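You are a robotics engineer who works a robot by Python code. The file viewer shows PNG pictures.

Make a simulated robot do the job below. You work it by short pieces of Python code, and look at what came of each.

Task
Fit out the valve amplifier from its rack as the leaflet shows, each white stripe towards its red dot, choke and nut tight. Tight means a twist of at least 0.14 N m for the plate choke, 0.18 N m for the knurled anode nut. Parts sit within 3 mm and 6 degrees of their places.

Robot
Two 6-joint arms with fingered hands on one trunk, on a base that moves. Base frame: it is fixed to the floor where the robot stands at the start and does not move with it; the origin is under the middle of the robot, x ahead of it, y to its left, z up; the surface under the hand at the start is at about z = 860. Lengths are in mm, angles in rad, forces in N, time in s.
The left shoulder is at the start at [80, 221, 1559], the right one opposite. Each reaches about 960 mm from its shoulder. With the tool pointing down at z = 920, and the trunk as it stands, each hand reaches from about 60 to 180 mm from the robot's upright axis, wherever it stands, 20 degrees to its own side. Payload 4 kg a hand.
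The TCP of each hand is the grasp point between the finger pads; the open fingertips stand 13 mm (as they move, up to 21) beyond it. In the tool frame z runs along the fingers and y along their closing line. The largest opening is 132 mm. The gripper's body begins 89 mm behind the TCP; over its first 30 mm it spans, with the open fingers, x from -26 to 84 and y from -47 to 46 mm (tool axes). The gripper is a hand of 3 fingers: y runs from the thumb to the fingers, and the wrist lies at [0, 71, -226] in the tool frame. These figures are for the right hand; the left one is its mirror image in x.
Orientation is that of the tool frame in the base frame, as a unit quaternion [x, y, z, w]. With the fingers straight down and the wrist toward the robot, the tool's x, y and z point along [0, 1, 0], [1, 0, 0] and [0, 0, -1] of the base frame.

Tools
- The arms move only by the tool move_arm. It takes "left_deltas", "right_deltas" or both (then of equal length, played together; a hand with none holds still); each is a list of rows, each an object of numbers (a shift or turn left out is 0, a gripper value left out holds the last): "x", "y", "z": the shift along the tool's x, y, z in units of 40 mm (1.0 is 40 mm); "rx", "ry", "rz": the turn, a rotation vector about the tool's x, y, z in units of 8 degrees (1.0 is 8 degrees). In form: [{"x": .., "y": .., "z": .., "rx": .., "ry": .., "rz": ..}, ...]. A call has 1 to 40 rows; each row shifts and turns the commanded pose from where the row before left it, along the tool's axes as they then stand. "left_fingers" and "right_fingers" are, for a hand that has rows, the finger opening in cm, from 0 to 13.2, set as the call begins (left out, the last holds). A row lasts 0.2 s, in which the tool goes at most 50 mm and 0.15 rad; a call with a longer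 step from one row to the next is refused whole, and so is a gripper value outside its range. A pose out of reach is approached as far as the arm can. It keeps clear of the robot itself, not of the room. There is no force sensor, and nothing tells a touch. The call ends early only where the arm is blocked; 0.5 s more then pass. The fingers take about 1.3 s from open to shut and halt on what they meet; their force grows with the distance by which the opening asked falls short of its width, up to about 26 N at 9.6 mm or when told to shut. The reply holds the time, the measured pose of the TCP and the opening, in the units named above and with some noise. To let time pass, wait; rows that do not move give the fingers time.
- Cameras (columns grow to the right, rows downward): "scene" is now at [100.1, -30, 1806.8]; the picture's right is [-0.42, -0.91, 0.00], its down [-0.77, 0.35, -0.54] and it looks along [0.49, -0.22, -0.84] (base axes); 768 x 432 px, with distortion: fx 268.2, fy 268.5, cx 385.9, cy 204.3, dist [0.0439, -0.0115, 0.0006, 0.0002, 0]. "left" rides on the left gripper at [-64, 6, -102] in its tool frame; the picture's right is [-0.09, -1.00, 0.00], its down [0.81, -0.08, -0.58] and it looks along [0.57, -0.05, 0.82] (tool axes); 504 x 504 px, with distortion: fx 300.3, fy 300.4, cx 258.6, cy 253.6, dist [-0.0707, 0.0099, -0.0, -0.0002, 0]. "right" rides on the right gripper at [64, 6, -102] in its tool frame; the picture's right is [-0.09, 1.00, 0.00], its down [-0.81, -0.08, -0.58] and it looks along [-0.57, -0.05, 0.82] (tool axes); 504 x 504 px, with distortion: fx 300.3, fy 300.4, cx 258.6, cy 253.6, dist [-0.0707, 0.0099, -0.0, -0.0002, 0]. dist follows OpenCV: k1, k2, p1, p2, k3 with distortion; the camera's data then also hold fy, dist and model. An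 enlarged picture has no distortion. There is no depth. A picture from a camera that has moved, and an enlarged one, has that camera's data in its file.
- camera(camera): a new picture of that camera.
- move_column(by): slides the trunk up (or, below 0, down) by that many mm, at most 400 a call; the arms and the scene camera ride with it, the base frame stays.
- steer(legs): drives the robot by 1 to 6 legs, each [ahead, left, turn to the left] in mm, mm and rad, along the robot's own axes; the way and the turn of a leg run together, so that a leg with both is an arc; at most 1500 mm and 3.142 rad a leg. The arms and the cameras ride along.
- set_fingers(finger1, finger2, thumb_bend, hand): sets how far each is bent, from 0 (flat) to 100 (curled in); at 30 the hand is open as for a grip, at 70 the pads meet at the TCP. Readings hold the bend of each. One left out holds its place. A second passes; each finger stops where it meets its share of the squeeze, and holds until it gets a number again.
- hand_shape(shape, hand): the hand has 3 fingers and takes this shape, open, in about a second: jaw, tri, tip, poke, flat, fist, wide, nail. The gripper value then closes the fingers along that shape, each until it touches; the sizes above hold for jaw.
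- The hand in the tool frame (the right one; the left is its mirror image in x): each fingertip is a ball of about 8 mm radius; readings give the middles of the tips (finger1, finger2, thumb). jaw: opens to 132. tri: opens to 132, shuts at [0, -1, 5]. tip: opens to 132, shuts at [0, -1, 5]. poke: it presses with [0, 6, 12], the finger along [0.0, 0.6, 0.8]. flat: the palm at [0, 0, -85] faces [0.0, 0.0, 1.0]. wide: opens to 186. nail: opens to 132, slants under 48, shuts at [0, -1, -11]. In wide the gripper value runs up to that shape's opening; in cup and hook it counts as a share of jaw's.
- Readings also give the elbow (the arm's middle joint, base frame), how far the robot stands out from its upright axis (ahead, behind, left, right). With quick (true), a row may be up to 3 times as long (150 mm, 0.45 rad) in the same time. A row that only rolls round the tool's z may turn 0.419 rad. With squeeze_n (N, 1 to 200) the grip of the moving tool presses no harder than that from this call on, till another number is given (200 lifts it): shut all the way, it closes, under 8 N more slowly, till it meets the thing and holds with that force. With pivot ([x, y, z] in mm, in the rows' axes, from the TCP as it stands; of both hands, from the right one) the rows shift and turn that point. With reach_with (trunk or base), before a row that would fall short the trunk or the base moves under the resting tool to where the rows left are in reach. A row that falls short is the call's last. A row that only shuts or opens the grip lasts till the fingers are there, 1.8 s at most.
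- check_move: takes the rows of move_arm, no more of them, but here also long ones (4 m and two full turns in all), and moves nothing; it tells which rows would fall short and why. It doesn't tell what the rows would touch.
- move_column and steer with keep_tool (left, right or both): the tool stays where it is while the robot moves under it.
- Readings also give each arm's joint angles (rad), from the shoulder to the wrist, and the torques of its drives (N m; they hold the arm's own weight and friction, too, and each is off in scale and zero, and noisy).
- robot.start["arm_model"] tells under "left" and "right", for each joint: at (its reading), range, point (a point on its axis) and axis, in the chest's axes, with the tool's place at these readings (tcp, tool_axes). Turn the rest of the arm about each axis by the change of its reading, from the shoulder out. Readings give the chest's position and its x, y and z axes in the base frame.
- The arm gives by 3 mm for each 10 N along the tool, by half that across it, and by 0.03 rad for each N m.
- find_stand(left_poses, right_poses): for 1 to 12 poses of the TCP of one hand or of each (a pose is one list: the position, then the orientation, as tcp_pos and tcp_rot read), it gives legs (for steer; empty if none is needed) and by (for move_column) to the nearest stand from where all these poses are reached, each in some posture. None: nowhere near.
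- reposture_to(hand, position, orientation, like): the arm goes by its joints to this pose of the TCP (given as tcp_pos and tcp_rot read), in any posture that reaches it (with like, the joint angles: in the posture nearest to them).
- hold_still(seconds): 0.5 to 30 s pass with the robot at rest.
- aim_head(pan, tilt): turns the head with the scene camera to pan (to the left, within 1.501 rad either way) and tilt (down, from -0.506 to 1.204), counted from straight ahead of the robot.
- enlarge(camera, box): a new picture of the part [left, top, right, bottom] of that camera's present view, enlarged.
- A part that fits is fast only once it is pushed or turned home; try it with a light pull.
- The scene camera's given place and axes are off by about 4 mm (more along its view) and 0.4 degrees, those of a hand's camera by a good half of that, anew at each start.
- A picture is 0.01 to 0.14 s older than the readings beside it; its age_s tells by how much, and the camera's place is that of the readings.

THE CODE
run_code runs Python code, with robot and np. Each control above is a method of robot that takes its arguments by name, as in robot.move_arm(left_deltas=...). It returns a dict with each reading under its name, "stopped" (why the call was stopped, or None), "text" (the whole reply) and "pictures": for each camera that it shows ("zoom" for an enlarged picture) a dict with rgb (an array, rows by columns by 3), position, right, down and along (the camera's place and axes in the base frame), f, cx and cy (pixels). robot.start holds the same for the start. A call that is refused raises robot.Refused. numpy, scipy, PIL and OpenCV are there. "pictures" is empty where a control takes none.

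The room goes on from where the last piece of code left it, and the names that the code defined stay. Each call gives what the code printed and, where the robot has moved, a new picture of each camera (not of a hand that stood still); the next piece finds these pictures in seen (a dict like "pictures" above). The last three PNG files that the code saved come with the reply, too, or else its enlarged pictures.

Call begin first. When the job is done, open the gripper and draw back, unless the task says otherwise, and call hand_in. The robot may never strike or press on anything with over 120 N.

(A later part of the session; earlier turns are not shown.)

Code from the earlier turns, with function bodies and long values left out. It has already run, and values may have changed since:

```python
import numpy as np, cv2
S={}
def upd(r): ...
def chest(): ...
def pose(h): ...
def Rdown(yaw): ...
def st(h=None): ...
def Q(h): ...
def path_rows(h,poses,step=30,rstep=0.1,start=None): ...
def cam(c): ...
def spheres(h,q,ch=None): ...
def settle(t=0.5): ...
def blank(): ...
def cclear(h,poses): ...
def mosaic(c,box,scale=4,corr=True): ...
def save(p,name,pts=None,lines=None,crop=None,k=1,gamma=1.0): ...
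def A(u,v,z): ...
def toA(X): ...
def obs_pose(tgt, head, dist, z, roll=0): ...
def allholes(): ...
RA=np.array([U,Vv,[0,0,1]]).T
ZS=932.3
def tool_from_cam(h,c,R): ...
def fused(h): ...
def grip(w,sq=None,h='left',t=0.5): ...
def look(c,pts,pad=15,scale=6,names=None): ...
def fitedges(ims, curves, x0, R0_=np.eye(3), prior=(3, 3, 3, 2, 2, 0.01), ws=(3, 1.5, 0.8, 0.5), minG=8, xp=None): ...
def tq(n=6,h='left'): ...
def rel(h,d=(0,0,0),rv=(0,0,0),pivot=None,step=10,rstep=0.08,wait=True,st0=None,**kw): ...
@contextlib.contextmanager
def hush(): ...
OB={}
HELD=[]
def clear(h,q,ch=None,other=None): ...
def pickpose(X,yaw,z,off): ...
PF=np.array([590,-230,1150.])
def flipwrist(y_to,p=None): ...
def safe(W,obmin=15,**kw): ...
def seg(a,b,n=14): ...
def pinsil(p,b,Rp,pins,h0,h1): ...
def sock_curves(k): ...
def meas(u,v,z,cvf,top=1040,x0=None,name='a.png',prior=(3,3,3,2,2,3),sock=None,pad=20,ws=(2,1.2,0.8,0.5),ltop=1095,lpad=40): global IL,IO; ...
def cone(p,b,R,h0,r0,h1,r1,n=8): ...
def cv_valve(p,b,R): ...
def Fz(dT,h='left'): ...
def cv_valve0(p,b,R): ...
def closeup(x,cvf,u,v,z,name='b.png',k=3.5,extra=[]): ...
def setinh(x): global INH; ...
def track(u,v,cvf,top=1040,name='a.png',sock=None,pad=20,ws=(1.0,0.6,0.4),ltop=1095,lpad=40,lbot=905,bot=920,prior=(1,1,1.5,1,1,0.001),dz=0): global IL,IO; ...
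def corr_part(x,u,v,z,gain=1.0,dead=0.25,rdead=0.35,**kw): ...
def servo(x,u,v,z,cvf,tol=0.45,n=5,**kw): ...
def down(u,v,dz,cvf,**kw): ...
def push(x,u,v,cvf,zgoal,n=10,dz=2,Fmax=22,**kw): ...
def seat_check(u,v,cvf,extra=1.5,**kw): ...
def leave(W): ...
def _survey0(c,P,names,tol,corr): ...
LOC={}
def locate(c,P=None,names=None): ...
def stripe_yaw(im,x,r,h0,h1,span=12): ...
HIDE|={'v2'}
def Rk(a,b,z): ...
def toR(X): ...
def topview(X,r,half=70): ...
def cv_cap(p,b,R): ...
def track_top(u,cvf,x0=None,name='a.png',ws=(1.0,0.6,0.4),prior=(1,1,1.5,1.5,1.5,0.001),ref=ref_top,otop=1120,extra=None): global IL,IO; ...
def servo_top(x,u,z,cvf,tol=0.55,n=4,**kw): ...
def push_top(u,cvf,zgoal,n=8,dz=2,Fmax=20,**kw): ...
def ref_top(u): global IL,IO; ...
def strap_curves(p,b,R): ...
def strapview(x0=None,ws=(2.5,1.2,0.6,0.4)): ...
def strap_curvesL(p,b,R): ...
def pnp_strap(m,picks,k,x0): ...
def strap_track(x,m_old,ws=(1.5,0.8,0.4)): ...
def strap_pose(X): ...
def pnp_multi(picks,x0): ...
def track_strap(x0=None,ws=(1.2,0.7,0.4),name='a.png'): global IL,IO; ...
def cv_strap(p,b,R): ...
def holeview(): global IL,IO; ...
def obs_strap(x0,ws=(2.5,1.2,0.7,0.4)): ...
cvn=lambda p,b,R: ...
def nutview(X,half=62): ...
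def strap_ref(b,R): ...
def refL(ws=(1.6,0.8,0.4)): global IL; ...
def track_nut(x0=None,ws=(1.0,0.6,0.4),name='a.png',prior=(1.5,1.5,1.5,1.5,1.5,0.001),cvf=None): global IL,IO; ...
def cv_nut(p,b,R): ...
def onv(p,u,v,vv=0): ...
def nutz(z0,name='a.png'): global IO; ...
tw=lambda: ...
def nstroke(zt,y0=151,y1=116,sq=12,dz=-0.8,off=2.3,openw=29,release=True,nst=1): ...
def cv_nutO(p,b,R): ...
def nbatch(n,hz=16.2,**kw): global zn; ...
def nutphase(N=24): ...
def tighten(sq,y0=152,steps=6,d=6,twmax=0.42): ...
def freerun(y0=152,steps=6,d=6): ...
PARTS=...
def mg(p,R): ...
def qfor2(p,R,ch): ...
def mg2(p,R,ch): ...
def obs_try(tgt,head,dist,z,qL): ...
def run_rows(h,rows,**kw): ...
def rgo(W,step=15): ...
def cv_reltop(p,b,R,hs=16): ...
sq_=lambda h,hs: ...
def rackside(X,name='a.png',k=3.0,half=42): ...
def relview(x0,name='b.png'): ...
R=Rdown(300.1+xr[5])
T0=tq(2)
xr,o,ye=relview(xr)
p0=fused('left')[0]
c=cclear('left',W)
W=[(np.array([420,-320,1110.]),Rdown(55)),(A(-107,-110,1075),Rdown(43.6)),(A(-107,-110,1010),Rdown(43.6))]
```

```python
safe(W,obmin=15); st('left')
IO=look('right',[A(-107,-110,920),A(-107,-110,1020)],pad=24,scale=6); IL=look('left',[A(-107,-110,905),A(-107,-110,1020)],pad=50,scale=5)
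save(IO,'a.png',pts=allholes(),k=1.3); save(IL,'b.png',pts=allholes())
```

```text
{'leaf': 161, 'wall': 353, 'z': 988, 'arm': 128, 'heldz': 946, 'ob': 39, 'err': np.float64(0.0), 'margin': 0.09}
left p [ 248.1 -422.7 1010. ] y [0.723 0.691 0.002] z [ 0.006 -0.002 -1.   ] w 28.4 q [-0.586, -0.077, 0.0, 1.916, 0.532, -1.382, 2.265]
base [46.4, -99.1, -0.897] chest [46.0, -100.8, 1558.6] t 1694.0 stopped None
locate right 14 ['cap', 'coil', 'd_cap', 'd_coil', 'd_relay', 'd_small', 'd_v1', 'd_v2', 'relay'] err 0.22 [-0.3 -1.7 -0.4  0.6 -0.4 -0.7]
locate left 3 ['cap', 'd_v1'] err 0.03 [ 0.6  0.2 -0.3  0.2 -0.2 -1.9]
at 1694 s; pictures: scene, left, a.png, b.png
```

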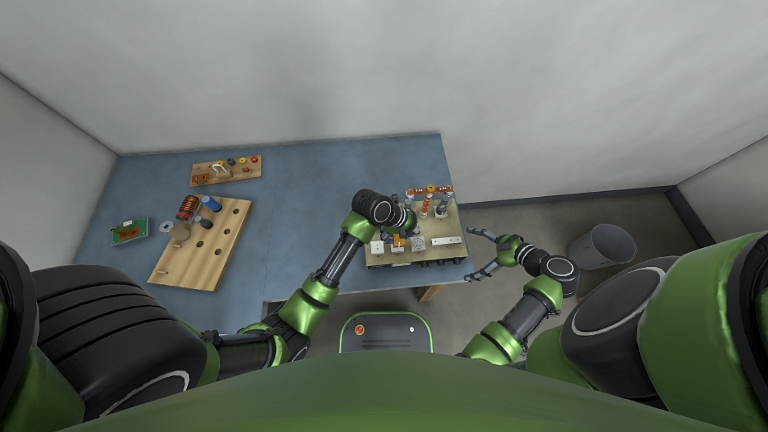

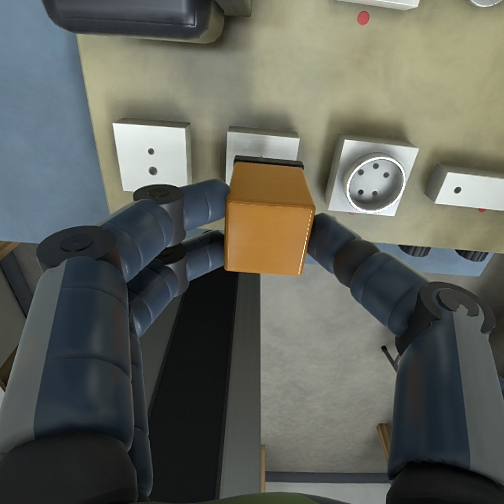

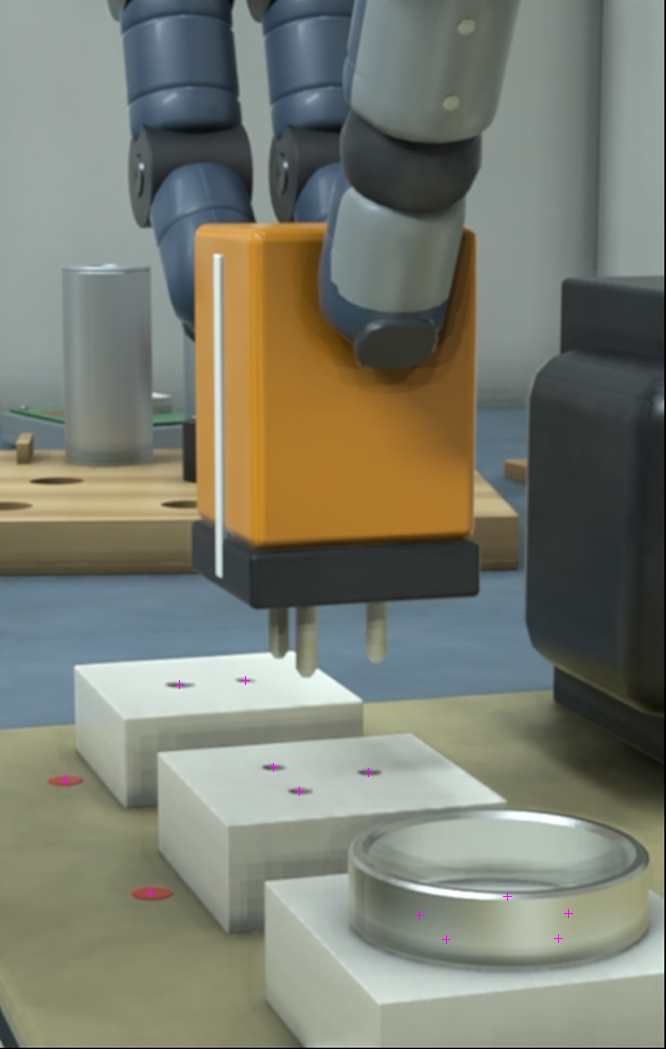

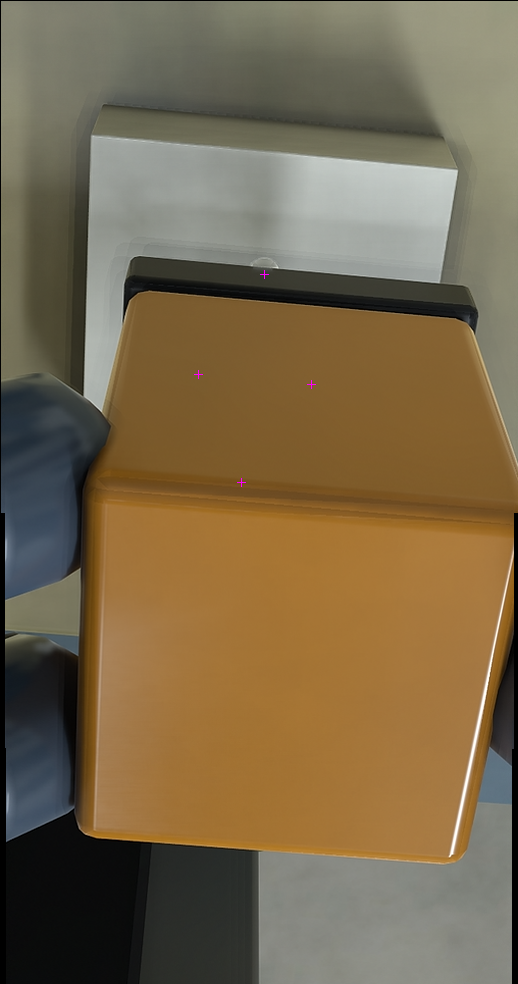

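```python
HR=52.0
def cv_rel(p,b,R):
    P_=lambda u,v,h=0:b+R@[u,v,h]
    if p['cam']=='left':
        return [seg(P_(s*16,-12,HR-1.3),P_(s*16,12,HR-1.3),12) for s in(1,-1)]+[seg(P_(-12,-15.6,HR-0.5),P_(12,-15.6,HR-0.5),12),seg(P_(-14,16.8,0.5),P_(14,16.8,0.5),14)]+[seg(P_(s*15.8,15.0,12),P_(s*15.8,15.0,36),10) for s in(1,-1)]
    out=[seg(P_(16.6,-14,0.1),P_(16.6,14,0.1),14),seg(P_(-14,-16.7,0.2),P_(14,-16.7,0.2),8),seg(P_(-14.7,-15.9,12),P_(-14.7,-15.9,34),10),seg(P_(14.7,15.9,12),P_(14.7,15.9,40),10)]
    if b[2]>ZS+7.5: out+=pinsil(p,b,R,[(0,7,1.6),(7,-6,1.6)],-7,-3.5)
    return out
B=tool_from_cam('left',IL['c'],IL['R']); x0=np.r_[B[0]+B[1]@[0.5,0.2,-4.6+HR],0,0,0]
KW=dict(top=1015,ltop=1030,lpad=56,pad=24,sock='relay')
x=meas(-107,-110,0,cv_rel,x0=x0,prior=(3,3,3,2,2,2),ws=(2.5,1.2,0.7,0.4),**KW); setinh(x)
```

```text
locate right 14 ['cap', 'coil', 'd_cap', 'd_coil', 'd_relay', 'd_small', 'd_v1', 'd_v2', 'relay'] err 0.22 [-0.3 -1.7 -0.4  0.6 -0.4 -0.7]
locate left 3 ['cap', 'd_v1'] err 0.03 [ 0.6  0.2 -0.3  0.2 -0.2 -1.9]
fit res [(14, -0.07, 0.05), (8, 0.19, 0.1), (10, 0.16, 0.06), (10, -0.3, 0.03), (6, 0.05, 0.03), (6, -0.17, 0.02), (6, 0.12, 0.06), (6, -0.0, 0.03), (12, 0.14, 0.05), (12, -0.16, 0.2), (12, -0.09, 0.02), (14, -0.01, 0.1), (7, 0.19, 0.06), (10, -0.07, 0.1)]
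offset (amp) [  2.61   0.13 962.06] rot [-0.83  0.77  0.93]
at 1694 s; pictures: a.png
```

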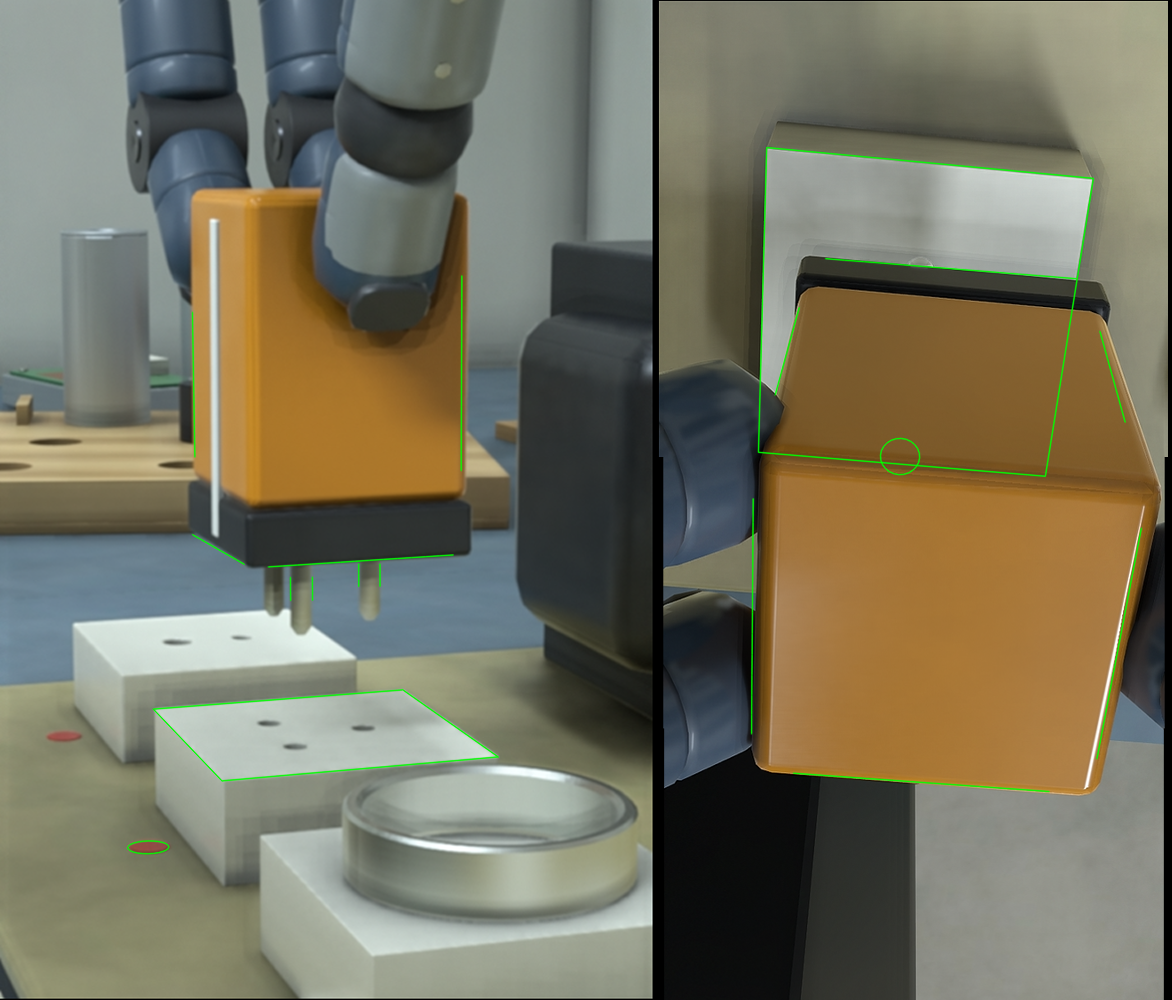

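```python
HR=54.0
def cv_rel(p,b,R):
    P_=lambda u,v,h=0:b+R@[u,v,h]
    if p['cam']=='left':
        return [seg(P_(s*16,-12,HR-1.6),P_(s*16,-4 if s>0 else 12,HR-1.6),8) for s in(1,-1)]+[seg(P_(-12,-15.6,HR-0.6),P_(12,-15.6,HR-0.6),12),seg(P_(-14,16.8,0.5),P_(14,16.8,0.5),14)]+[seg(P_(s*15.9,14.7,12),P_(s*15.9,14.7,36 if s<0 else 48),10) for s in(1,-1)]
    out=[seg(P_(16.6,-14,0.1),P_(16.6,14,0.1),14),seg(P_(-14,-16.7,0.2),P_(14,-16.7,0.2),8),seg(P_(-14.7,-15.9,12),P_(-14.7,-15.9,34),10),seg(P_(14.7,15.9,12),P_(14.7,15.9,40),10)]
    if b[2]>ZS+7.5: out+=pinsil(p,b,R,[(0,7,1.6),(7,-6,1.6)],-7,-3.5)
    return out
x0=x.copy(); x0[:3]+=RA@[0.3,0,0]; x0[3:]=0
x=meas(-107,-110,0,cv_rel,x0=x0,prior=(3,3,3,2,2,2),ws=(0.9,0.6,0.4),**KW); setinh(x)
```

```text
locate right 14 ['cap', 'coil', 'd_cap', 'd_coil', 'd_relay', 'd_small', 'd_v1', 'd_v2', 'relay'] err 0.22 [-0.3 -1.7 -0.4  0.6 -0.4 -0.7]
locate left 3 ['cap', 'd_v1'] err 0.03 [ 0.6  0.2 -0.3  0.2 -0.2 -1.9]
fit res [(14, 0.11, 0.16), (8, -0.02, 0.14), (10, 0.37, 0.01), (10, 0.17, 0.14), (6, -0.03, 0.07), (6, -0.2, 0.0), (6, 0.05, 0.07), (6, -0.06, 0.01), (8, -0.05, 0.06), (8, 0.02, 0.1), (12, 0.13, 0.02), (14, -0.12, 0.1), (10, 0.27, 0.05), (10, -0.26, 0.06)]
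offset (amp) [  3.09   0.05 961.93] rot [0.24 1.97 1.01]
at 1694 s; pictures: a.png
```

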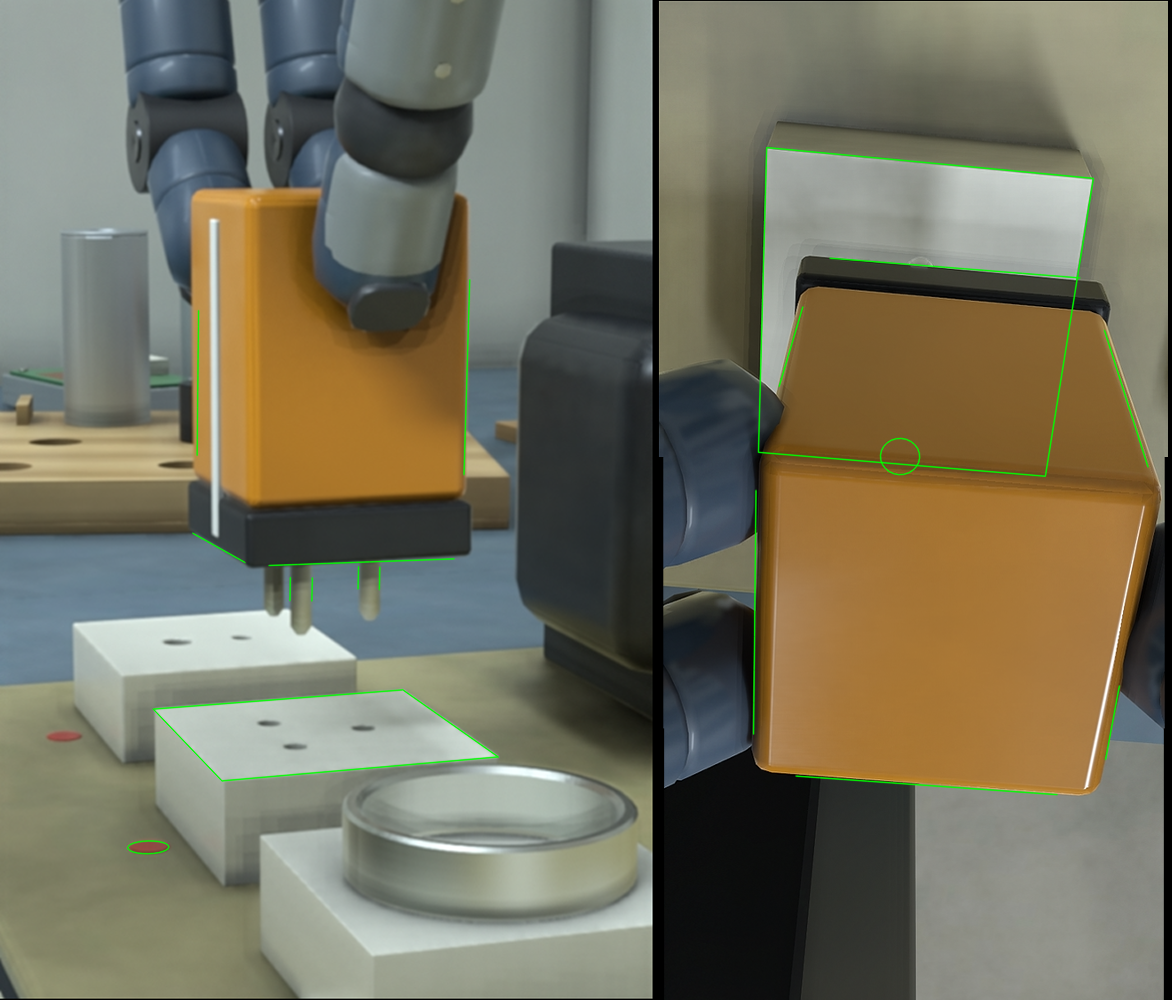

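```python
def edgesil(p,a0,a1,r,out,n=10):
    # silhouette line of a rounded edge (axis a0-a1, radius r) on the side of vector `out`
    t=(a1-a0)/np.linalg.norm(a1-a0); w=np.array(p['position'])-a0; w-=t*(w@t); D=np.linalg.norm(w); w/=D; s=np.cross(t,w); s*=np.sign(s@out)
    return seg(a0,a1,n)+r*(r/D*w+np.sqrt(1-(r/D)**2)*s)
def mk_rel(hs,HR,r=2.0,hb=17,rb=1.0):
    def cv(p,b,R):
        P_=lambda u,v,h=0:b+R@[u,v,h]; U,V,Z=R.T; c=hs-r; e=hb-rb
        if p['cam']=='left':
            return [edgesil(p,P_(-c,-12,HR-r),P_(-c,-6,HR-r),r,-U,6),edgesil(p,P_(c,-12,HR-r),P_(c,-5,HR-r),r,U,6),edgesil(p,P_(-12,-c,HR-r),P_(12,-c,HR-r),r,-V),edgesil(p,P_(-14,e,rb),P_(14,e,rb),rb,V,14),
                    edgesil(p,P_(-c,c,16),P_(-c,c,36),r,-U),edgesil(p,P_(c,c,18),P_(c,c,48),r,U),edgesil(p,P_(-e,e,1.5),P_(-e,e,6),rb,-U,4),edgesil(p,P_(e,e,1.5),P_(e,e,6),rb,U,4)]
        out=[edgesil(p,P_(e,-14,rb),P_(e,14,rb),rb,-Z,14),edgesil(p,P_(-14,-e,rb),P_(14,-e,rb),rb,-Z,8),edgesil(p,P_(-c,-c,12),P_(-c,-c,32),r,-V),edgesil(p,P_(c,c,12),P_(c,c,48),r,V),edgesil(p,P_(-e,-e,1.5),P_(-e,-e,6),rb,-V,4),edgesil(p,P_(e,e,1.5),P_(e,e,6),rb,V,4),edgesil(p,P_(-c,-12,HR-r),P_(-c,-6,HR-r),r,Z,5)]
        if b[2]>ZS+7.5: out+=pinsil(p,b,R,[(0,7,1.55),(7,-6,1.55)],-7,-3.5)
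        return out
    return cv
import io,contextlib,re
def resid(cv,x0,ims=None,ws=(0.9,0.6,0.4),prior=(3,3,3,2,2,2)):
    buf=io.StringIO()
    with contextlib.redirect_stdout(buf): x=fitedges(ims or [IO,IL],cv,x0,RA,prior=prior,ws=ws)
    L=[l for l in eval(buf.getvalue().split('fit res')[1]) if l]; return x,np.sqrt(np.mean([l[1]**2+l[2]**2 for l in L])),[l[1] for l in L]
x0=x.copy(); x0[3:5]=0
for hs in (16,16.25,16.5):
    for H in (52,53,54):
        xx,e,L=resid(mk_rel(hs,H),x0); print(hs,H,(toA(xx[:3])-[-107,-110,0]).round(2),xx[3:].round(2),round(e,3),L)
```

```text
16 52 [  2.75   0.1  962.28] [-0.28  0.15  0.68] 0.164 [-0.03, 0.06, 0.23, -0.32, -0.24, 0.2, -0.15, 0.02, -0.14, 0.03, 0.0, 0.12, -0.1, -0.11, -0.0, -0.21, 0.17, 0.09, -0.12]
16 53 [  2.84   0.09 962.18] [0.14 0.83 0.75] 0.175 [0.04, -0.04, 0.35, -0.11, -0.21, 0.25, 0.05, -0.02, -0.16, 0.01, -0.03, -0.04, 0.07, 0.02, -0.11, -0.15, 0.3, 0.04, -0.19]
16 54 [  2.91   0.05 961.97] [0.06 1.63 1.05] 0.195 [0.09, -0.02, 0.4, 0.04, -0.24, 0.28, -0.22, -0.08, -0.19, -0.0, -0.04, 0.04, -0.15, 0.2, -0.17, -0.18, 0.19, 0.08, -0.18]
16.25 52 [  2.76   0.1  962.23] [-0.18  0.37  0.64] 0.138 [-0.01, 0.05, 0.09, -0.09, -0.22, 0.21, -0.12, 0.01, -0.14, 0.02, -0.01, -0.17, 0.07, -0.07, -0.05, -0.23, 0.12, 0.08, -0.14]
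16.25 53 [  2.85   0.07 962.07] [-0.16  1.08  0.55] 0.165 [0.05, 0.05, 0.21, 0.03, -0.21, 0.21, -0.34, -0.03, -0.16, -0.01, -0.06, 0.13, -0.05, 0.18, -0.12, -0.08, 0.17, 0.01, -0.19]
16.25 54 [  2.8    0.08 962.13] [-0.29  0.87  0.5 ] 0.144 [-0.02, 0.06, 0.16, -0.08, -0.21, 0.19, 0.01, 0.0, -0.15, -0.0, -0.05, -0.14, 0.15, -0.09, -0.09, 0.24, 0.04, -0.16]
16.5 52 [  2.69   0.14 962.17] [-0.35  0.49 -0.15] 0.098 [-0.02, 0.09, -0.09, 0.04, -0.07, 0.09, -0.02, 0.05, -0.08, -0.04, -0.11, -0.02, -0.05, 0.07, -0.1, 0.07, -0.1, 0.0, -0.16]
16.5 53 [  2.72   0.14 962.12] [-0.45  0.65 -0.31] 0.158 [-0.01, 0.12, -0.06, 0.01, -0.04, 0.07, -0.39, 0.06, -0.06, -0.05, -0.12, -0.06, 0.03, 0.34, -0.11, 0.09, -0.04, -0.05, -0.19]
16.5 54 [  2.68   0.15 962.14] [-0.47  0.6  -0.33] 0.111 [-0.04, 0.11, -0.07, -0.01, -0.04, 0.07, 0.03, 0.06, -0.07, -0.05, -0.12, -0.13, 0.21, -0.11, 0.1, -0.04, -0.02, -0.16]
at 1694 s; pictures: none, as the robot has not moved
```

```python
cv_rel=mk_rel(16.5,52)
x,e,L=resid(cv_rel,x0); setinh(x)
KT=dict(KW,prior=(1,1,1.5,1,1,0.5))
corr_part(x,-107,-110,950); x=track(-107,-110,cv_rel,**KT)
x=servo(x,-107,-110,945.5,cv_rel,**KT); print(LOC)
```

```text
part [  0.32  -0.16 949.19] rot [-0.01  0.08 -0.19] | vs predicted [-0.03  0.07 -0.15 -0.02 -0.14]
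part [ -0.66   0.04 945.86] rot [-0.02 -0.01 -0.19] | vs predicted [ 0.06 -0.01 -0.01 -0.03  0.  ]
part [ -0.64   0.03 945.89] rot [-0.02 -0.   -0.2 ] | vs predicted [0.01 0.01 0.01 0.01 0.01]
part [  0.03   0.06 945.36] rot [-0.04  0.04 -0.21] | vs predicted [ 0.04 -0.04  0.13  0.1   0.05]
{'right': ['coil', 'd_cap', 'd_coil', 'd_relay', 'd_small', 'd_v1', 'd_v2'], 'left': ['cap', 'd_v1']}
at 1699 s; pictures: scene, left, a.png
```

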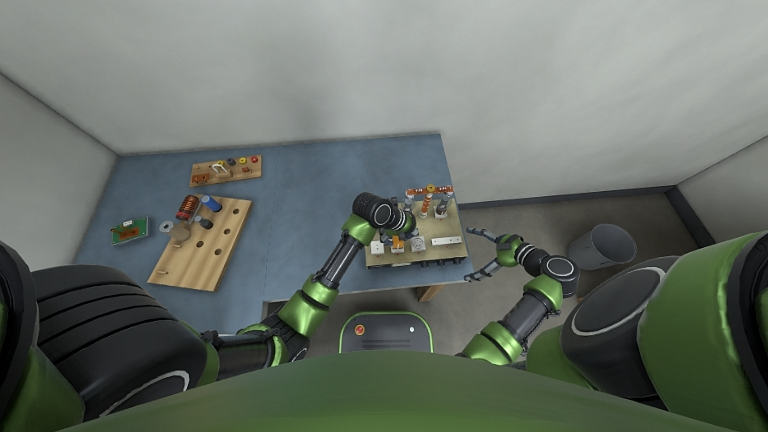

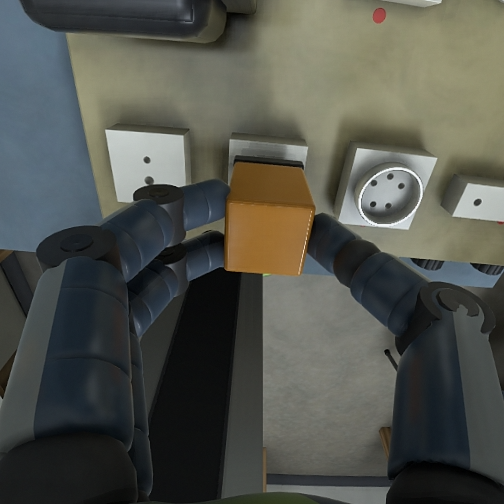

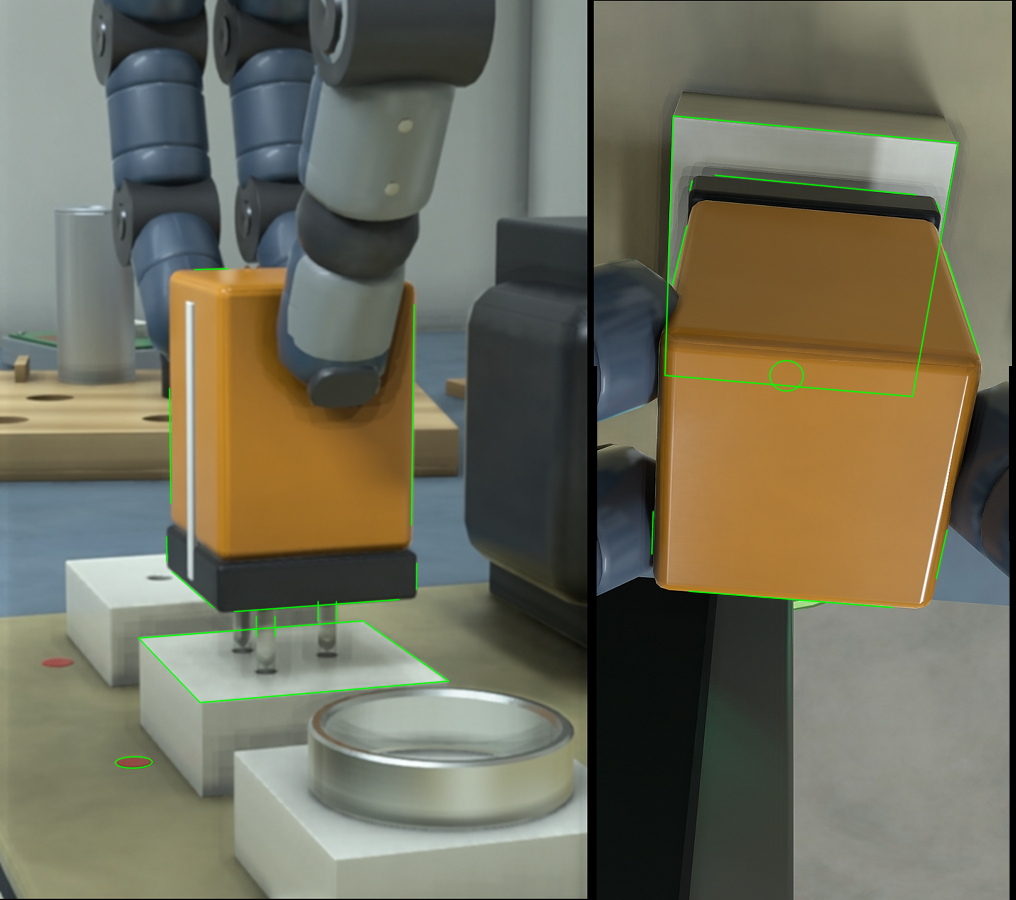

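```python
_cv=cv_rel
cv_rel2=lambda p,b,R:_cv(p,b,R)[:8 if p['cam']=='left' else 7]
T0=tq(4)
x=push(x,-107,-110,cv_rel2,937.5,n=5,dz=2,Fmax=8,**KT)
```

```text
part [  0.67   0.12 943.67] rot [ 0.03 -0.06 -0.27] | vs predicted [-0.04  0.05 -0.05 -0.12 -0.08]
   tcp z 993.2 F [-0.  -0.   0.3] None [[-11.5, 20.7, 4.6], [11.7, 20.5, 5.9], [0.2, -23.1, 4.6]]
part [  0.22   0.12 942.55] rot [ 0.46 -0.73 -0.39] | vs predicted [ 0.46  0.24  0.13  0.45 -0.53]
   tcp z 990.6 F [-1.1 -0.9 -1.3] None [[-11.5, 20.7, 4.6], [11.7, 20.5, 5.9], [0.2, -23.1, 4.6]]
part [  0.19   0.12 941.79] rot [ 0.51 -0.8  -0.36] | vs predicted [ 0.08  0.06  0.04  0.04 -0.22]
   tcp z 989.7 F [-1.1 -0.9 -3. ] None [[-11.5, 20.7, 4.6], [11.7, 20.5, 5.9], [0.2, -23.1, 4.6]]
part [  0.3    0.06 939.43] rot [ 0.58 -1.1  -0.28] | vs predicted [ 0.08  0.    0.13  0.08 -0.14]
   tcp z 986.3 F [-1.  -0.8 -3.2] None [[-11.5, 20.7, 4.6], [11.7, 20.5, 5.9], [0.2, -23.1, 4.6]]
part [  0.11   0.22 938.74] rot [ 0.47 -1.19 -0.34] | vs predicted [ 0.08  0.09  0.16 -0.13 -0.21]
   tcp z 986.3 F [-1.4 -1.4 -5.5] None [[-11.5, 20.7, 4.6], [11.7, 20.5, 5.9], [0.2, -23.1, 4.6]]
at 1716 s; pictures: scene, left, a.png
```

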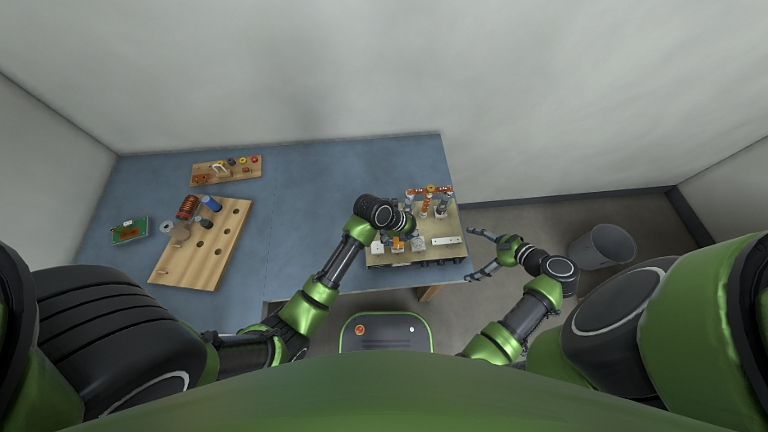

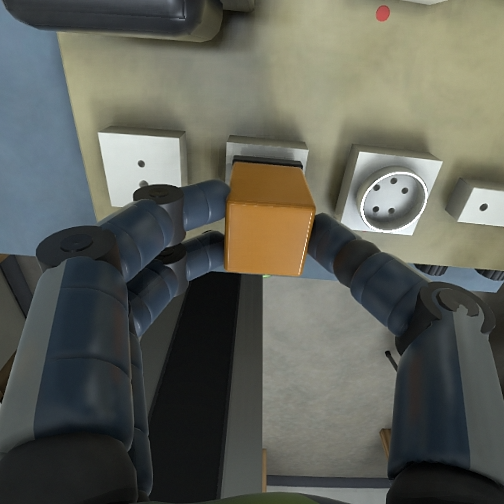

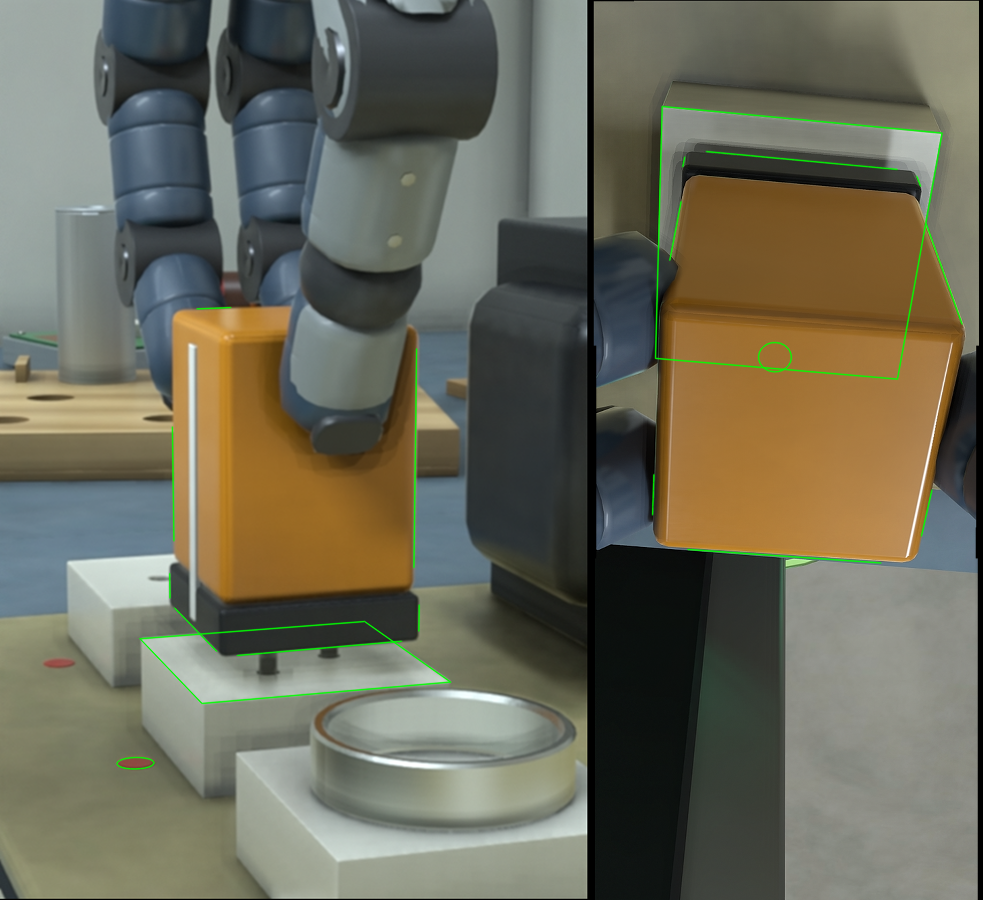

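```python
rel('left',RA@[-1.2,0,0]); grip(0,sq=24)
x=push(x,-107,-110,cv_rel2,932.8,n=7,dz=2,Fmax=24,**KT)
```

```text
grip 28.8 [[-12.7, 21.0, 4.3], [11.7, 20.5, 5.9], [-0.6, -21.6, 4.4]] [62.0, 62.0, 61.0]
part [ -0.01   0.23 938.19] rot [ 0.07 -0.44 -0.34] | vs predicted [-0.41 -0.14  0.74 -0.16  0.67]
   tcp z 984.8 F [ 0.3 -0.1 -7.3] None [[-12.7, 21.0, 4.3], [11.7, 20.5, 5.9], [-0.6, -21.6, 4.4]]
part [ -0.06   0.28 937.62] rot [ 0.16 -0.25 -0.34] | vs predicted [-0.11  0.17  0.08  0.1   0.06]
   tcp z 984.3 F [ 0.1 -0.5 -9.5] None [[-12.7, 21.0, 4.3], [11.7, 20.5, 5.9], [0.0, -22.5, 2.9]]
part [  0.05   0.24 936.69] rot [ 0.63  0.02 -0.37] | vs predicted [-0.05  0.26  0.27  0.54  0.48]
   tcp z 983.7 F [ -0.1  -0.8 -12.6] None [[-12.7, 21.0, 4.3], [11.7, 20.5, 5.9], [0.0, -22.5, 2.9]]
part [ -0.23   0.4  933.21] rot [ 0.74 -0.25 -0.35] | vs predicted [ 0.2   0.14 -0.21  0.   -0.35]
   tcp z 980.4 F [  0.1  -0.9 -10.6] None [[-12.7, 21.0, 4.3], [11.7, 20.5, 5.9], [0.0, -22.5, 2.9]]
part [ -0.02   0.12 932.51] rot [ 0.06 -0.07 -0.32] | vs predicted [-0.04 -0.38  0.22 -0.57  0.17]
   tcp z 980.2 F [  0.1  -2.1 -12.9] None [[-12.7, 21.0, 4.3], [11.7, 20.5, 5.9], [0.0, -22.5, 2.9]]
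at 1733 s; pictures: scene, left, a.png
```

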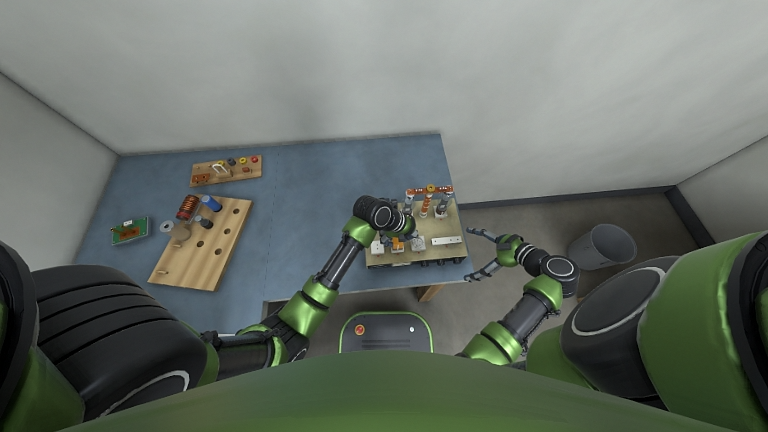

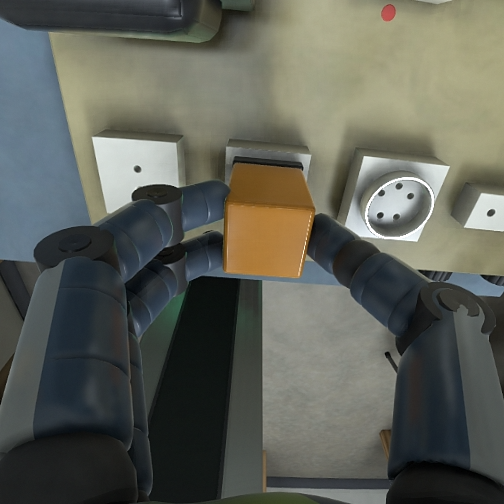

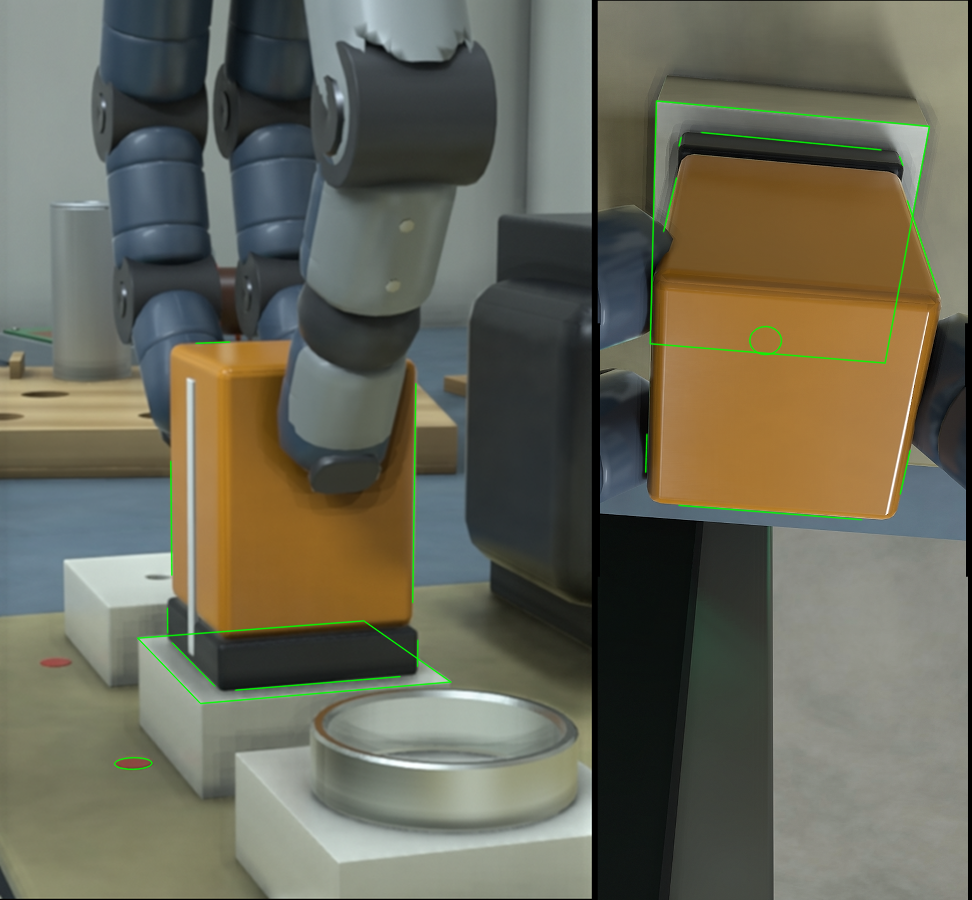

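```python
x=push(x,-107,-110,cv_rel2,0,n=1,dz=1.5,**KT)
rel('left',[0,0,4],step=2)
x=seat_check(-107,-110,cv_rel2,extra=0.01,**KT)
print(Fz(tq(3)-T0).round(1))
```

```text
part [ -0.01   0.11 932.5 ] rot [ 0.02 -0.03 -0.33] | vs predicted [0.02 0.05 0.17 0.   0.06]
   tcp z 980.0 F [  0.1  -2.  -15.1] None [[-12.7, 21.0, 4.3], [11.7, 20.5, 5.9], [0.0, -22.5, 2.9]]
part [ -0.03   0.1  932.5 ] rot [-0.08  0.02 -0.38] | vs predicted [-0.08 -0.23 -0.33 -0.18  0.02]
   tcp z 980.4 F [ 0.6 -0.8 -9. ] None [[-12.7, 21.0, 4.3], [11.7, 20.5, 5.9], [0.0, -22.5, 2.9]]
part [ -0.08   0.1  932.52] rot [-0.3   0.32 -0.38] | vs predicted [-0.15 -0.23 -0.9  -0.41  0.23]
pull [1.8 0.6 6.3] after 6 mm
[2.1 0.8 1.7]
at 1750 s; pictures: scene, a.png
```

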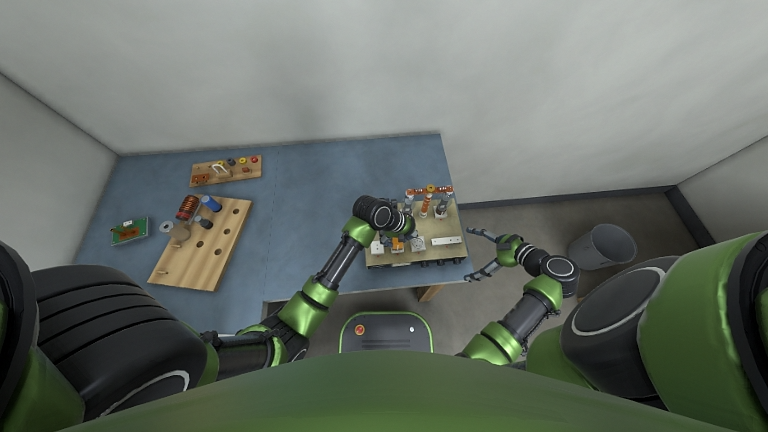

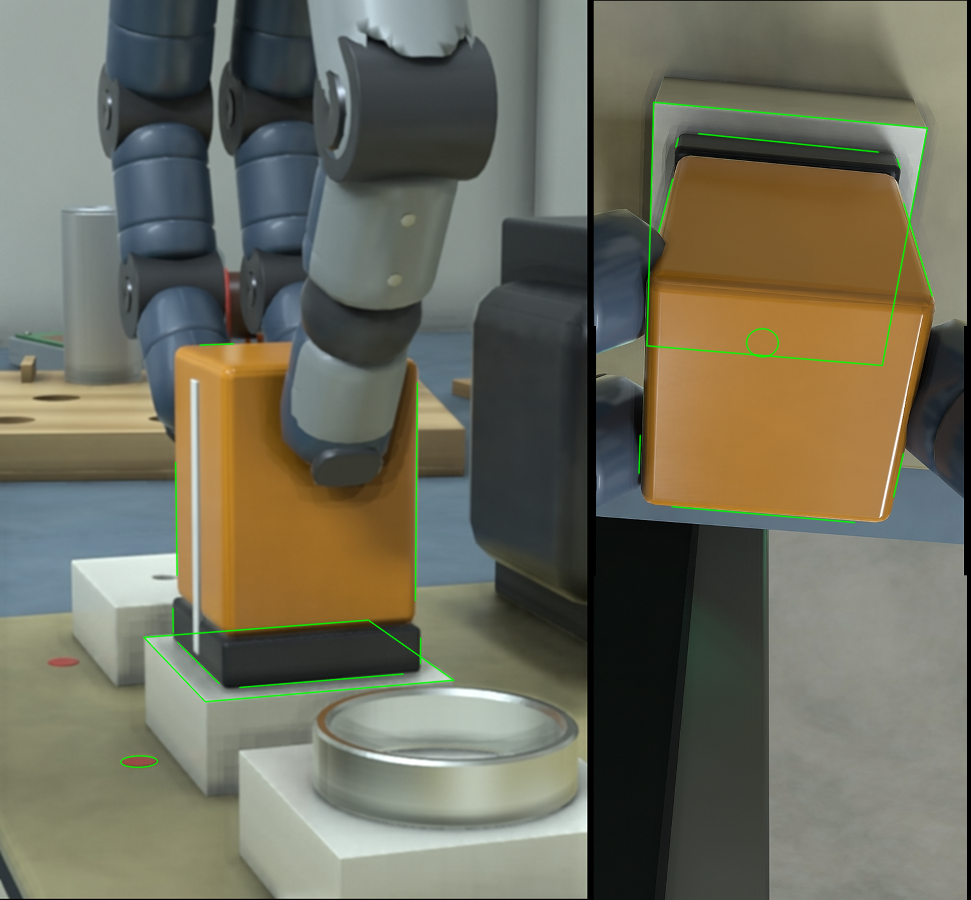

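```python
grip(46); HELD[:]=[]; HIDE.add('relay')
rel('left',[0,0,14],step=5); rel('left',[0,0,50],step=15)
OB['relay']=(*A(-107,-110,0)[:2],22,985)
for head in (180,187,194,200):
    out=[]
    for dist in (380,420,460,500):
        p_,R_=obs_pose(A(-173,-110,960),head,dist,1035); t=robot.check_move(right_deltas=path_rows('right',[(p_,R_)],25,0.1))['text']; out.append((dist,'every row' in t))
    print(head,out)
c,C=chest()
for dz in (-20,-35,-50):
    ch=(c+[0,0,dz],C); a,b=PARTS['cap']; print(dz,[(y,mg2(a,Rdown(y),ch),mg2(a+[0,0,70],Rdown(y),ch)[0],mg2(b,Rdown(y+103.5),ch)[0],mg2(b+[0,0,50],Rdown(y+103.5),ch)[0]) for y in (55,60,65,70)])
blank()
```

```text
grip 46.4 [[-12.3, 30.8, 5.1], [12.3, 30.3, 4.8], [0.2, -31.9, 4.0]] [56.0, 56.0, 56.0]
180 [(380, False), (420, False), (460, False), (500, False)]
187 [(380, False), (420, False), (460, True), (500, True)]
194 [(380, False), (420, True), (460, True), (500, True)]
200 [(380, False), (420, True), (460, True), (500, True)]
-20 [(55, (-1, 0), 0.27, 0.39, 0.27), (60, (-1, 0), 0.28, 0.34, 0.22), (65, (-1, 0), 0.3, 0.28, 0.17), (70, (-1, 0), 0.32, 0.22, 0.11)]
-35 [(55, (-1, 0), 0.2, 0.36, 0.24), (60, (-1, 0), 0.22, 0.3, 0.19), (65, (-1, 0), 0.25, 0.25, 0.13), (70, (-1, 0), 0.28, 0.19, 0.08)]
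-50 [(55, (-1, 0), 0.15, 0.32, 0.2), (60, (-1, 0), 0.18, 0.27, 0.15), (65, (-1, 0), 0.21, 0.21, 0.1), (70, (0.37, 206), 0.24, 0.16, 0.05)]
at 1755 s; pictures: scene, left, blank.png
```

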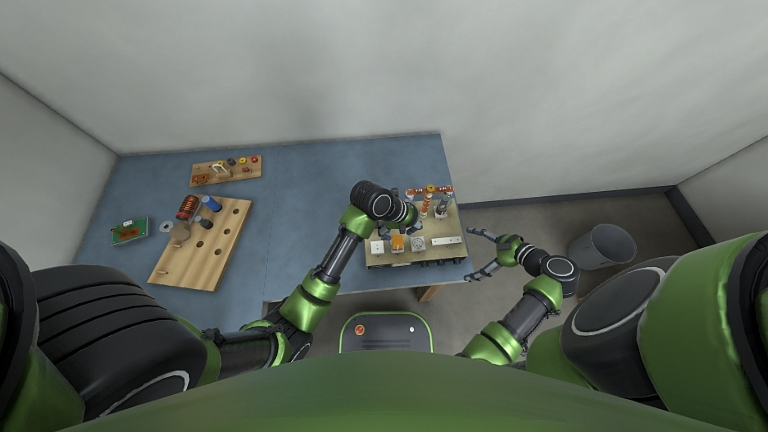

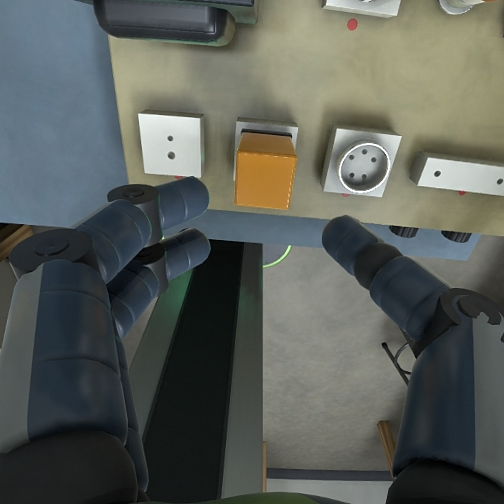

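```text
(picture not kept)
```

```python
safe([(A(-107,-110,1075),Rdown(43.6)),(np.array([420,-320,1110.]),Rdown(55)),(np.array([620,-220,1110.]),Rdown(75))],obmin=15)
rgo([obs_pose(A(-173,-110,960),194,430,1037)],step=20)
with hush(): IO=look('right',[A(-190,-110,925),A(-90,-110,925),A(-107,-110,1010),A(-173,-110,1010)],pad=16,scale=6)
save(IO,'a.png',pts=allholes(),k=1.3); print(IO['c'],LOC,toA(pose('right')[0]),S['trunk travel left (down, up)'])
print([toA(s[:3]).round() for s in spheres('right',Q('right'))[25:]])
```

```text
{'leaf': 148, 'wall': 332, 'z': 1053, 'arm': 147, 'ob': 69, 'err': np.float64(0.0), 'margin': 0.07}
{'leaf': 453, 'wall': 556, 'z': 975, 'arm': 188, 'ob': 128, 'err': np.float64(0.0), 'margin': 0.39}
[-120.595 -478.795 1039.928] {'right': ['cap', 'coil', 'd_cap', 'd_coil', 'd_relay', 'd_small', 'd_v1', 'd_v2'], 'left': ['d_v1', 'small']} [  99.134 -263.843 1009.4  ] [-811.0, 29.0]
[array([ 201., -325., 1039.]), array([  67., -333., 1006.]), array([ 132., -200., 1017.]), array([ 106., -334., 1043.]), array([ 153., -235., 1051.]), array([  99., -267., 1011.])]
at 1762 s; pictures: scene, right, left, a.png
```

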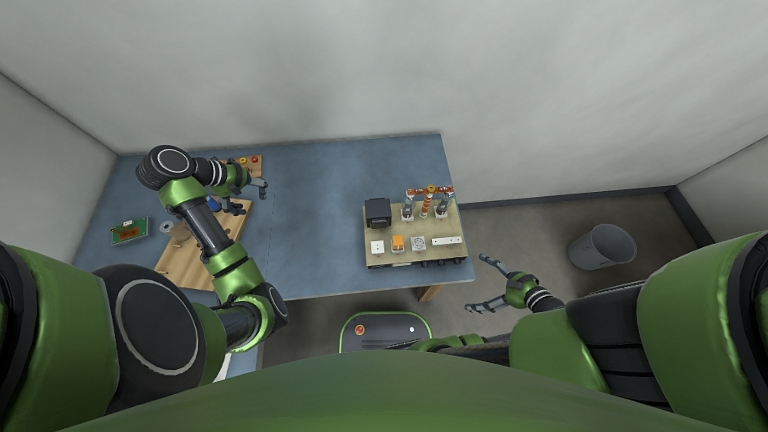

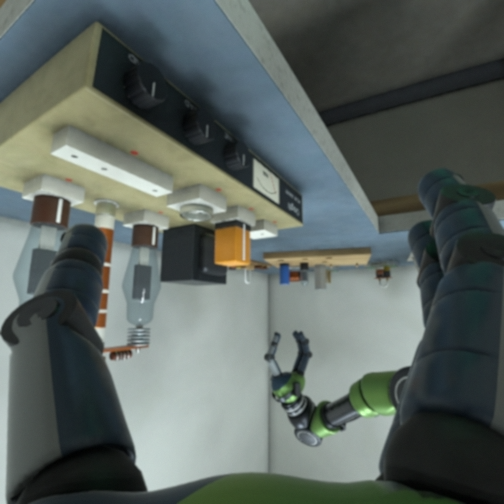

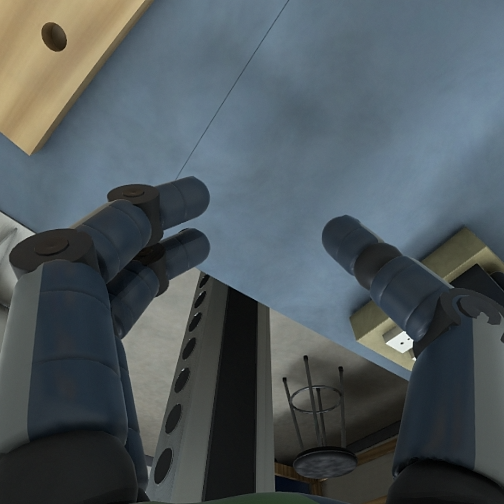

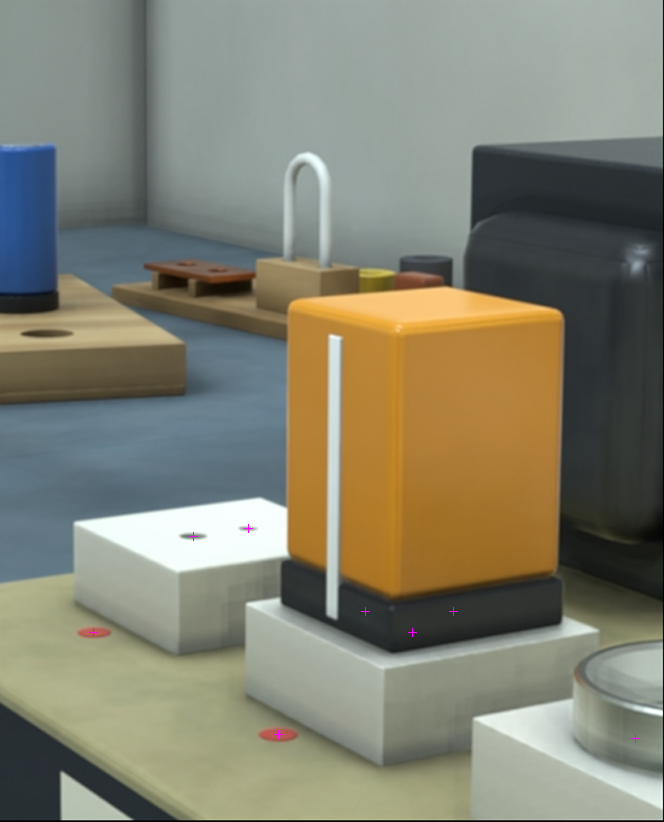

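```python
c,C=chest(); print(clear('left',Q('left'),(c-[0,0,80],C)))
upd(robot.move_column(by=-80)); settle(); st()
CAPP=np.array([871.1,-138.7,957])
grip(54)
W=[(np.array([760,-170,1030.]),Rdown(70)),pickpose(CAPP,62,1005,1.0)]
safe(W,obmin=15)
o=topview(CAPP,16.3); P=cam('left'); M1=mosaic('left',[150,90,370,330],4); save(M1,'b.png')
```

```text
{'leaf': np.float64(134.08514686499902), 'wall': np.float64(335.8287886185992), 'z': np.float64(1010.0437998423145), 'arm': np.float64(187.15753061654993), 'ob': np.float64(212.04331690442953)}
left p [ 621.6 -217.9 1030.4] y [0.26  0.966 0.003] z [-0.003  0.004 -1.   ] w 46.4 q [0.572, 0.113, 0.0, 2.004, 0.759, -1.948, 1.988]
right p [  -6.3 -452.3  932.2] y [-0.304  0.95  -0.066] z [ 0.681  0.168 -0.713] w 131.9 q [1.379, -0.59, 0.0, 2.096, 1.038, -1.637, 2.396]
base [46.4, -99.1, -0.897] chest [46.4, -99.3, 1478.7] t 1763.8 stopped None
grip 53.5 [[-11.8, 34.8, 4.5], [12.8, 34.6, 4.7], [-0.1, -36.0, 3.9]] [54.0, 54.0, 53.0]
{'leaf': 113, 'wall': 206, 'z': 983, 'arm': 208, 'ob': 36, 'err': np.float64(0.0), 'margin': 0.01}
fit res [(33, 0.01, 0.21)]
top at [ 869.3 -137.8  947. ] in tool [ 1.89  0.43 59.27]
at 1769 s; pictures: scene, right, left, a.png, b.png
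```

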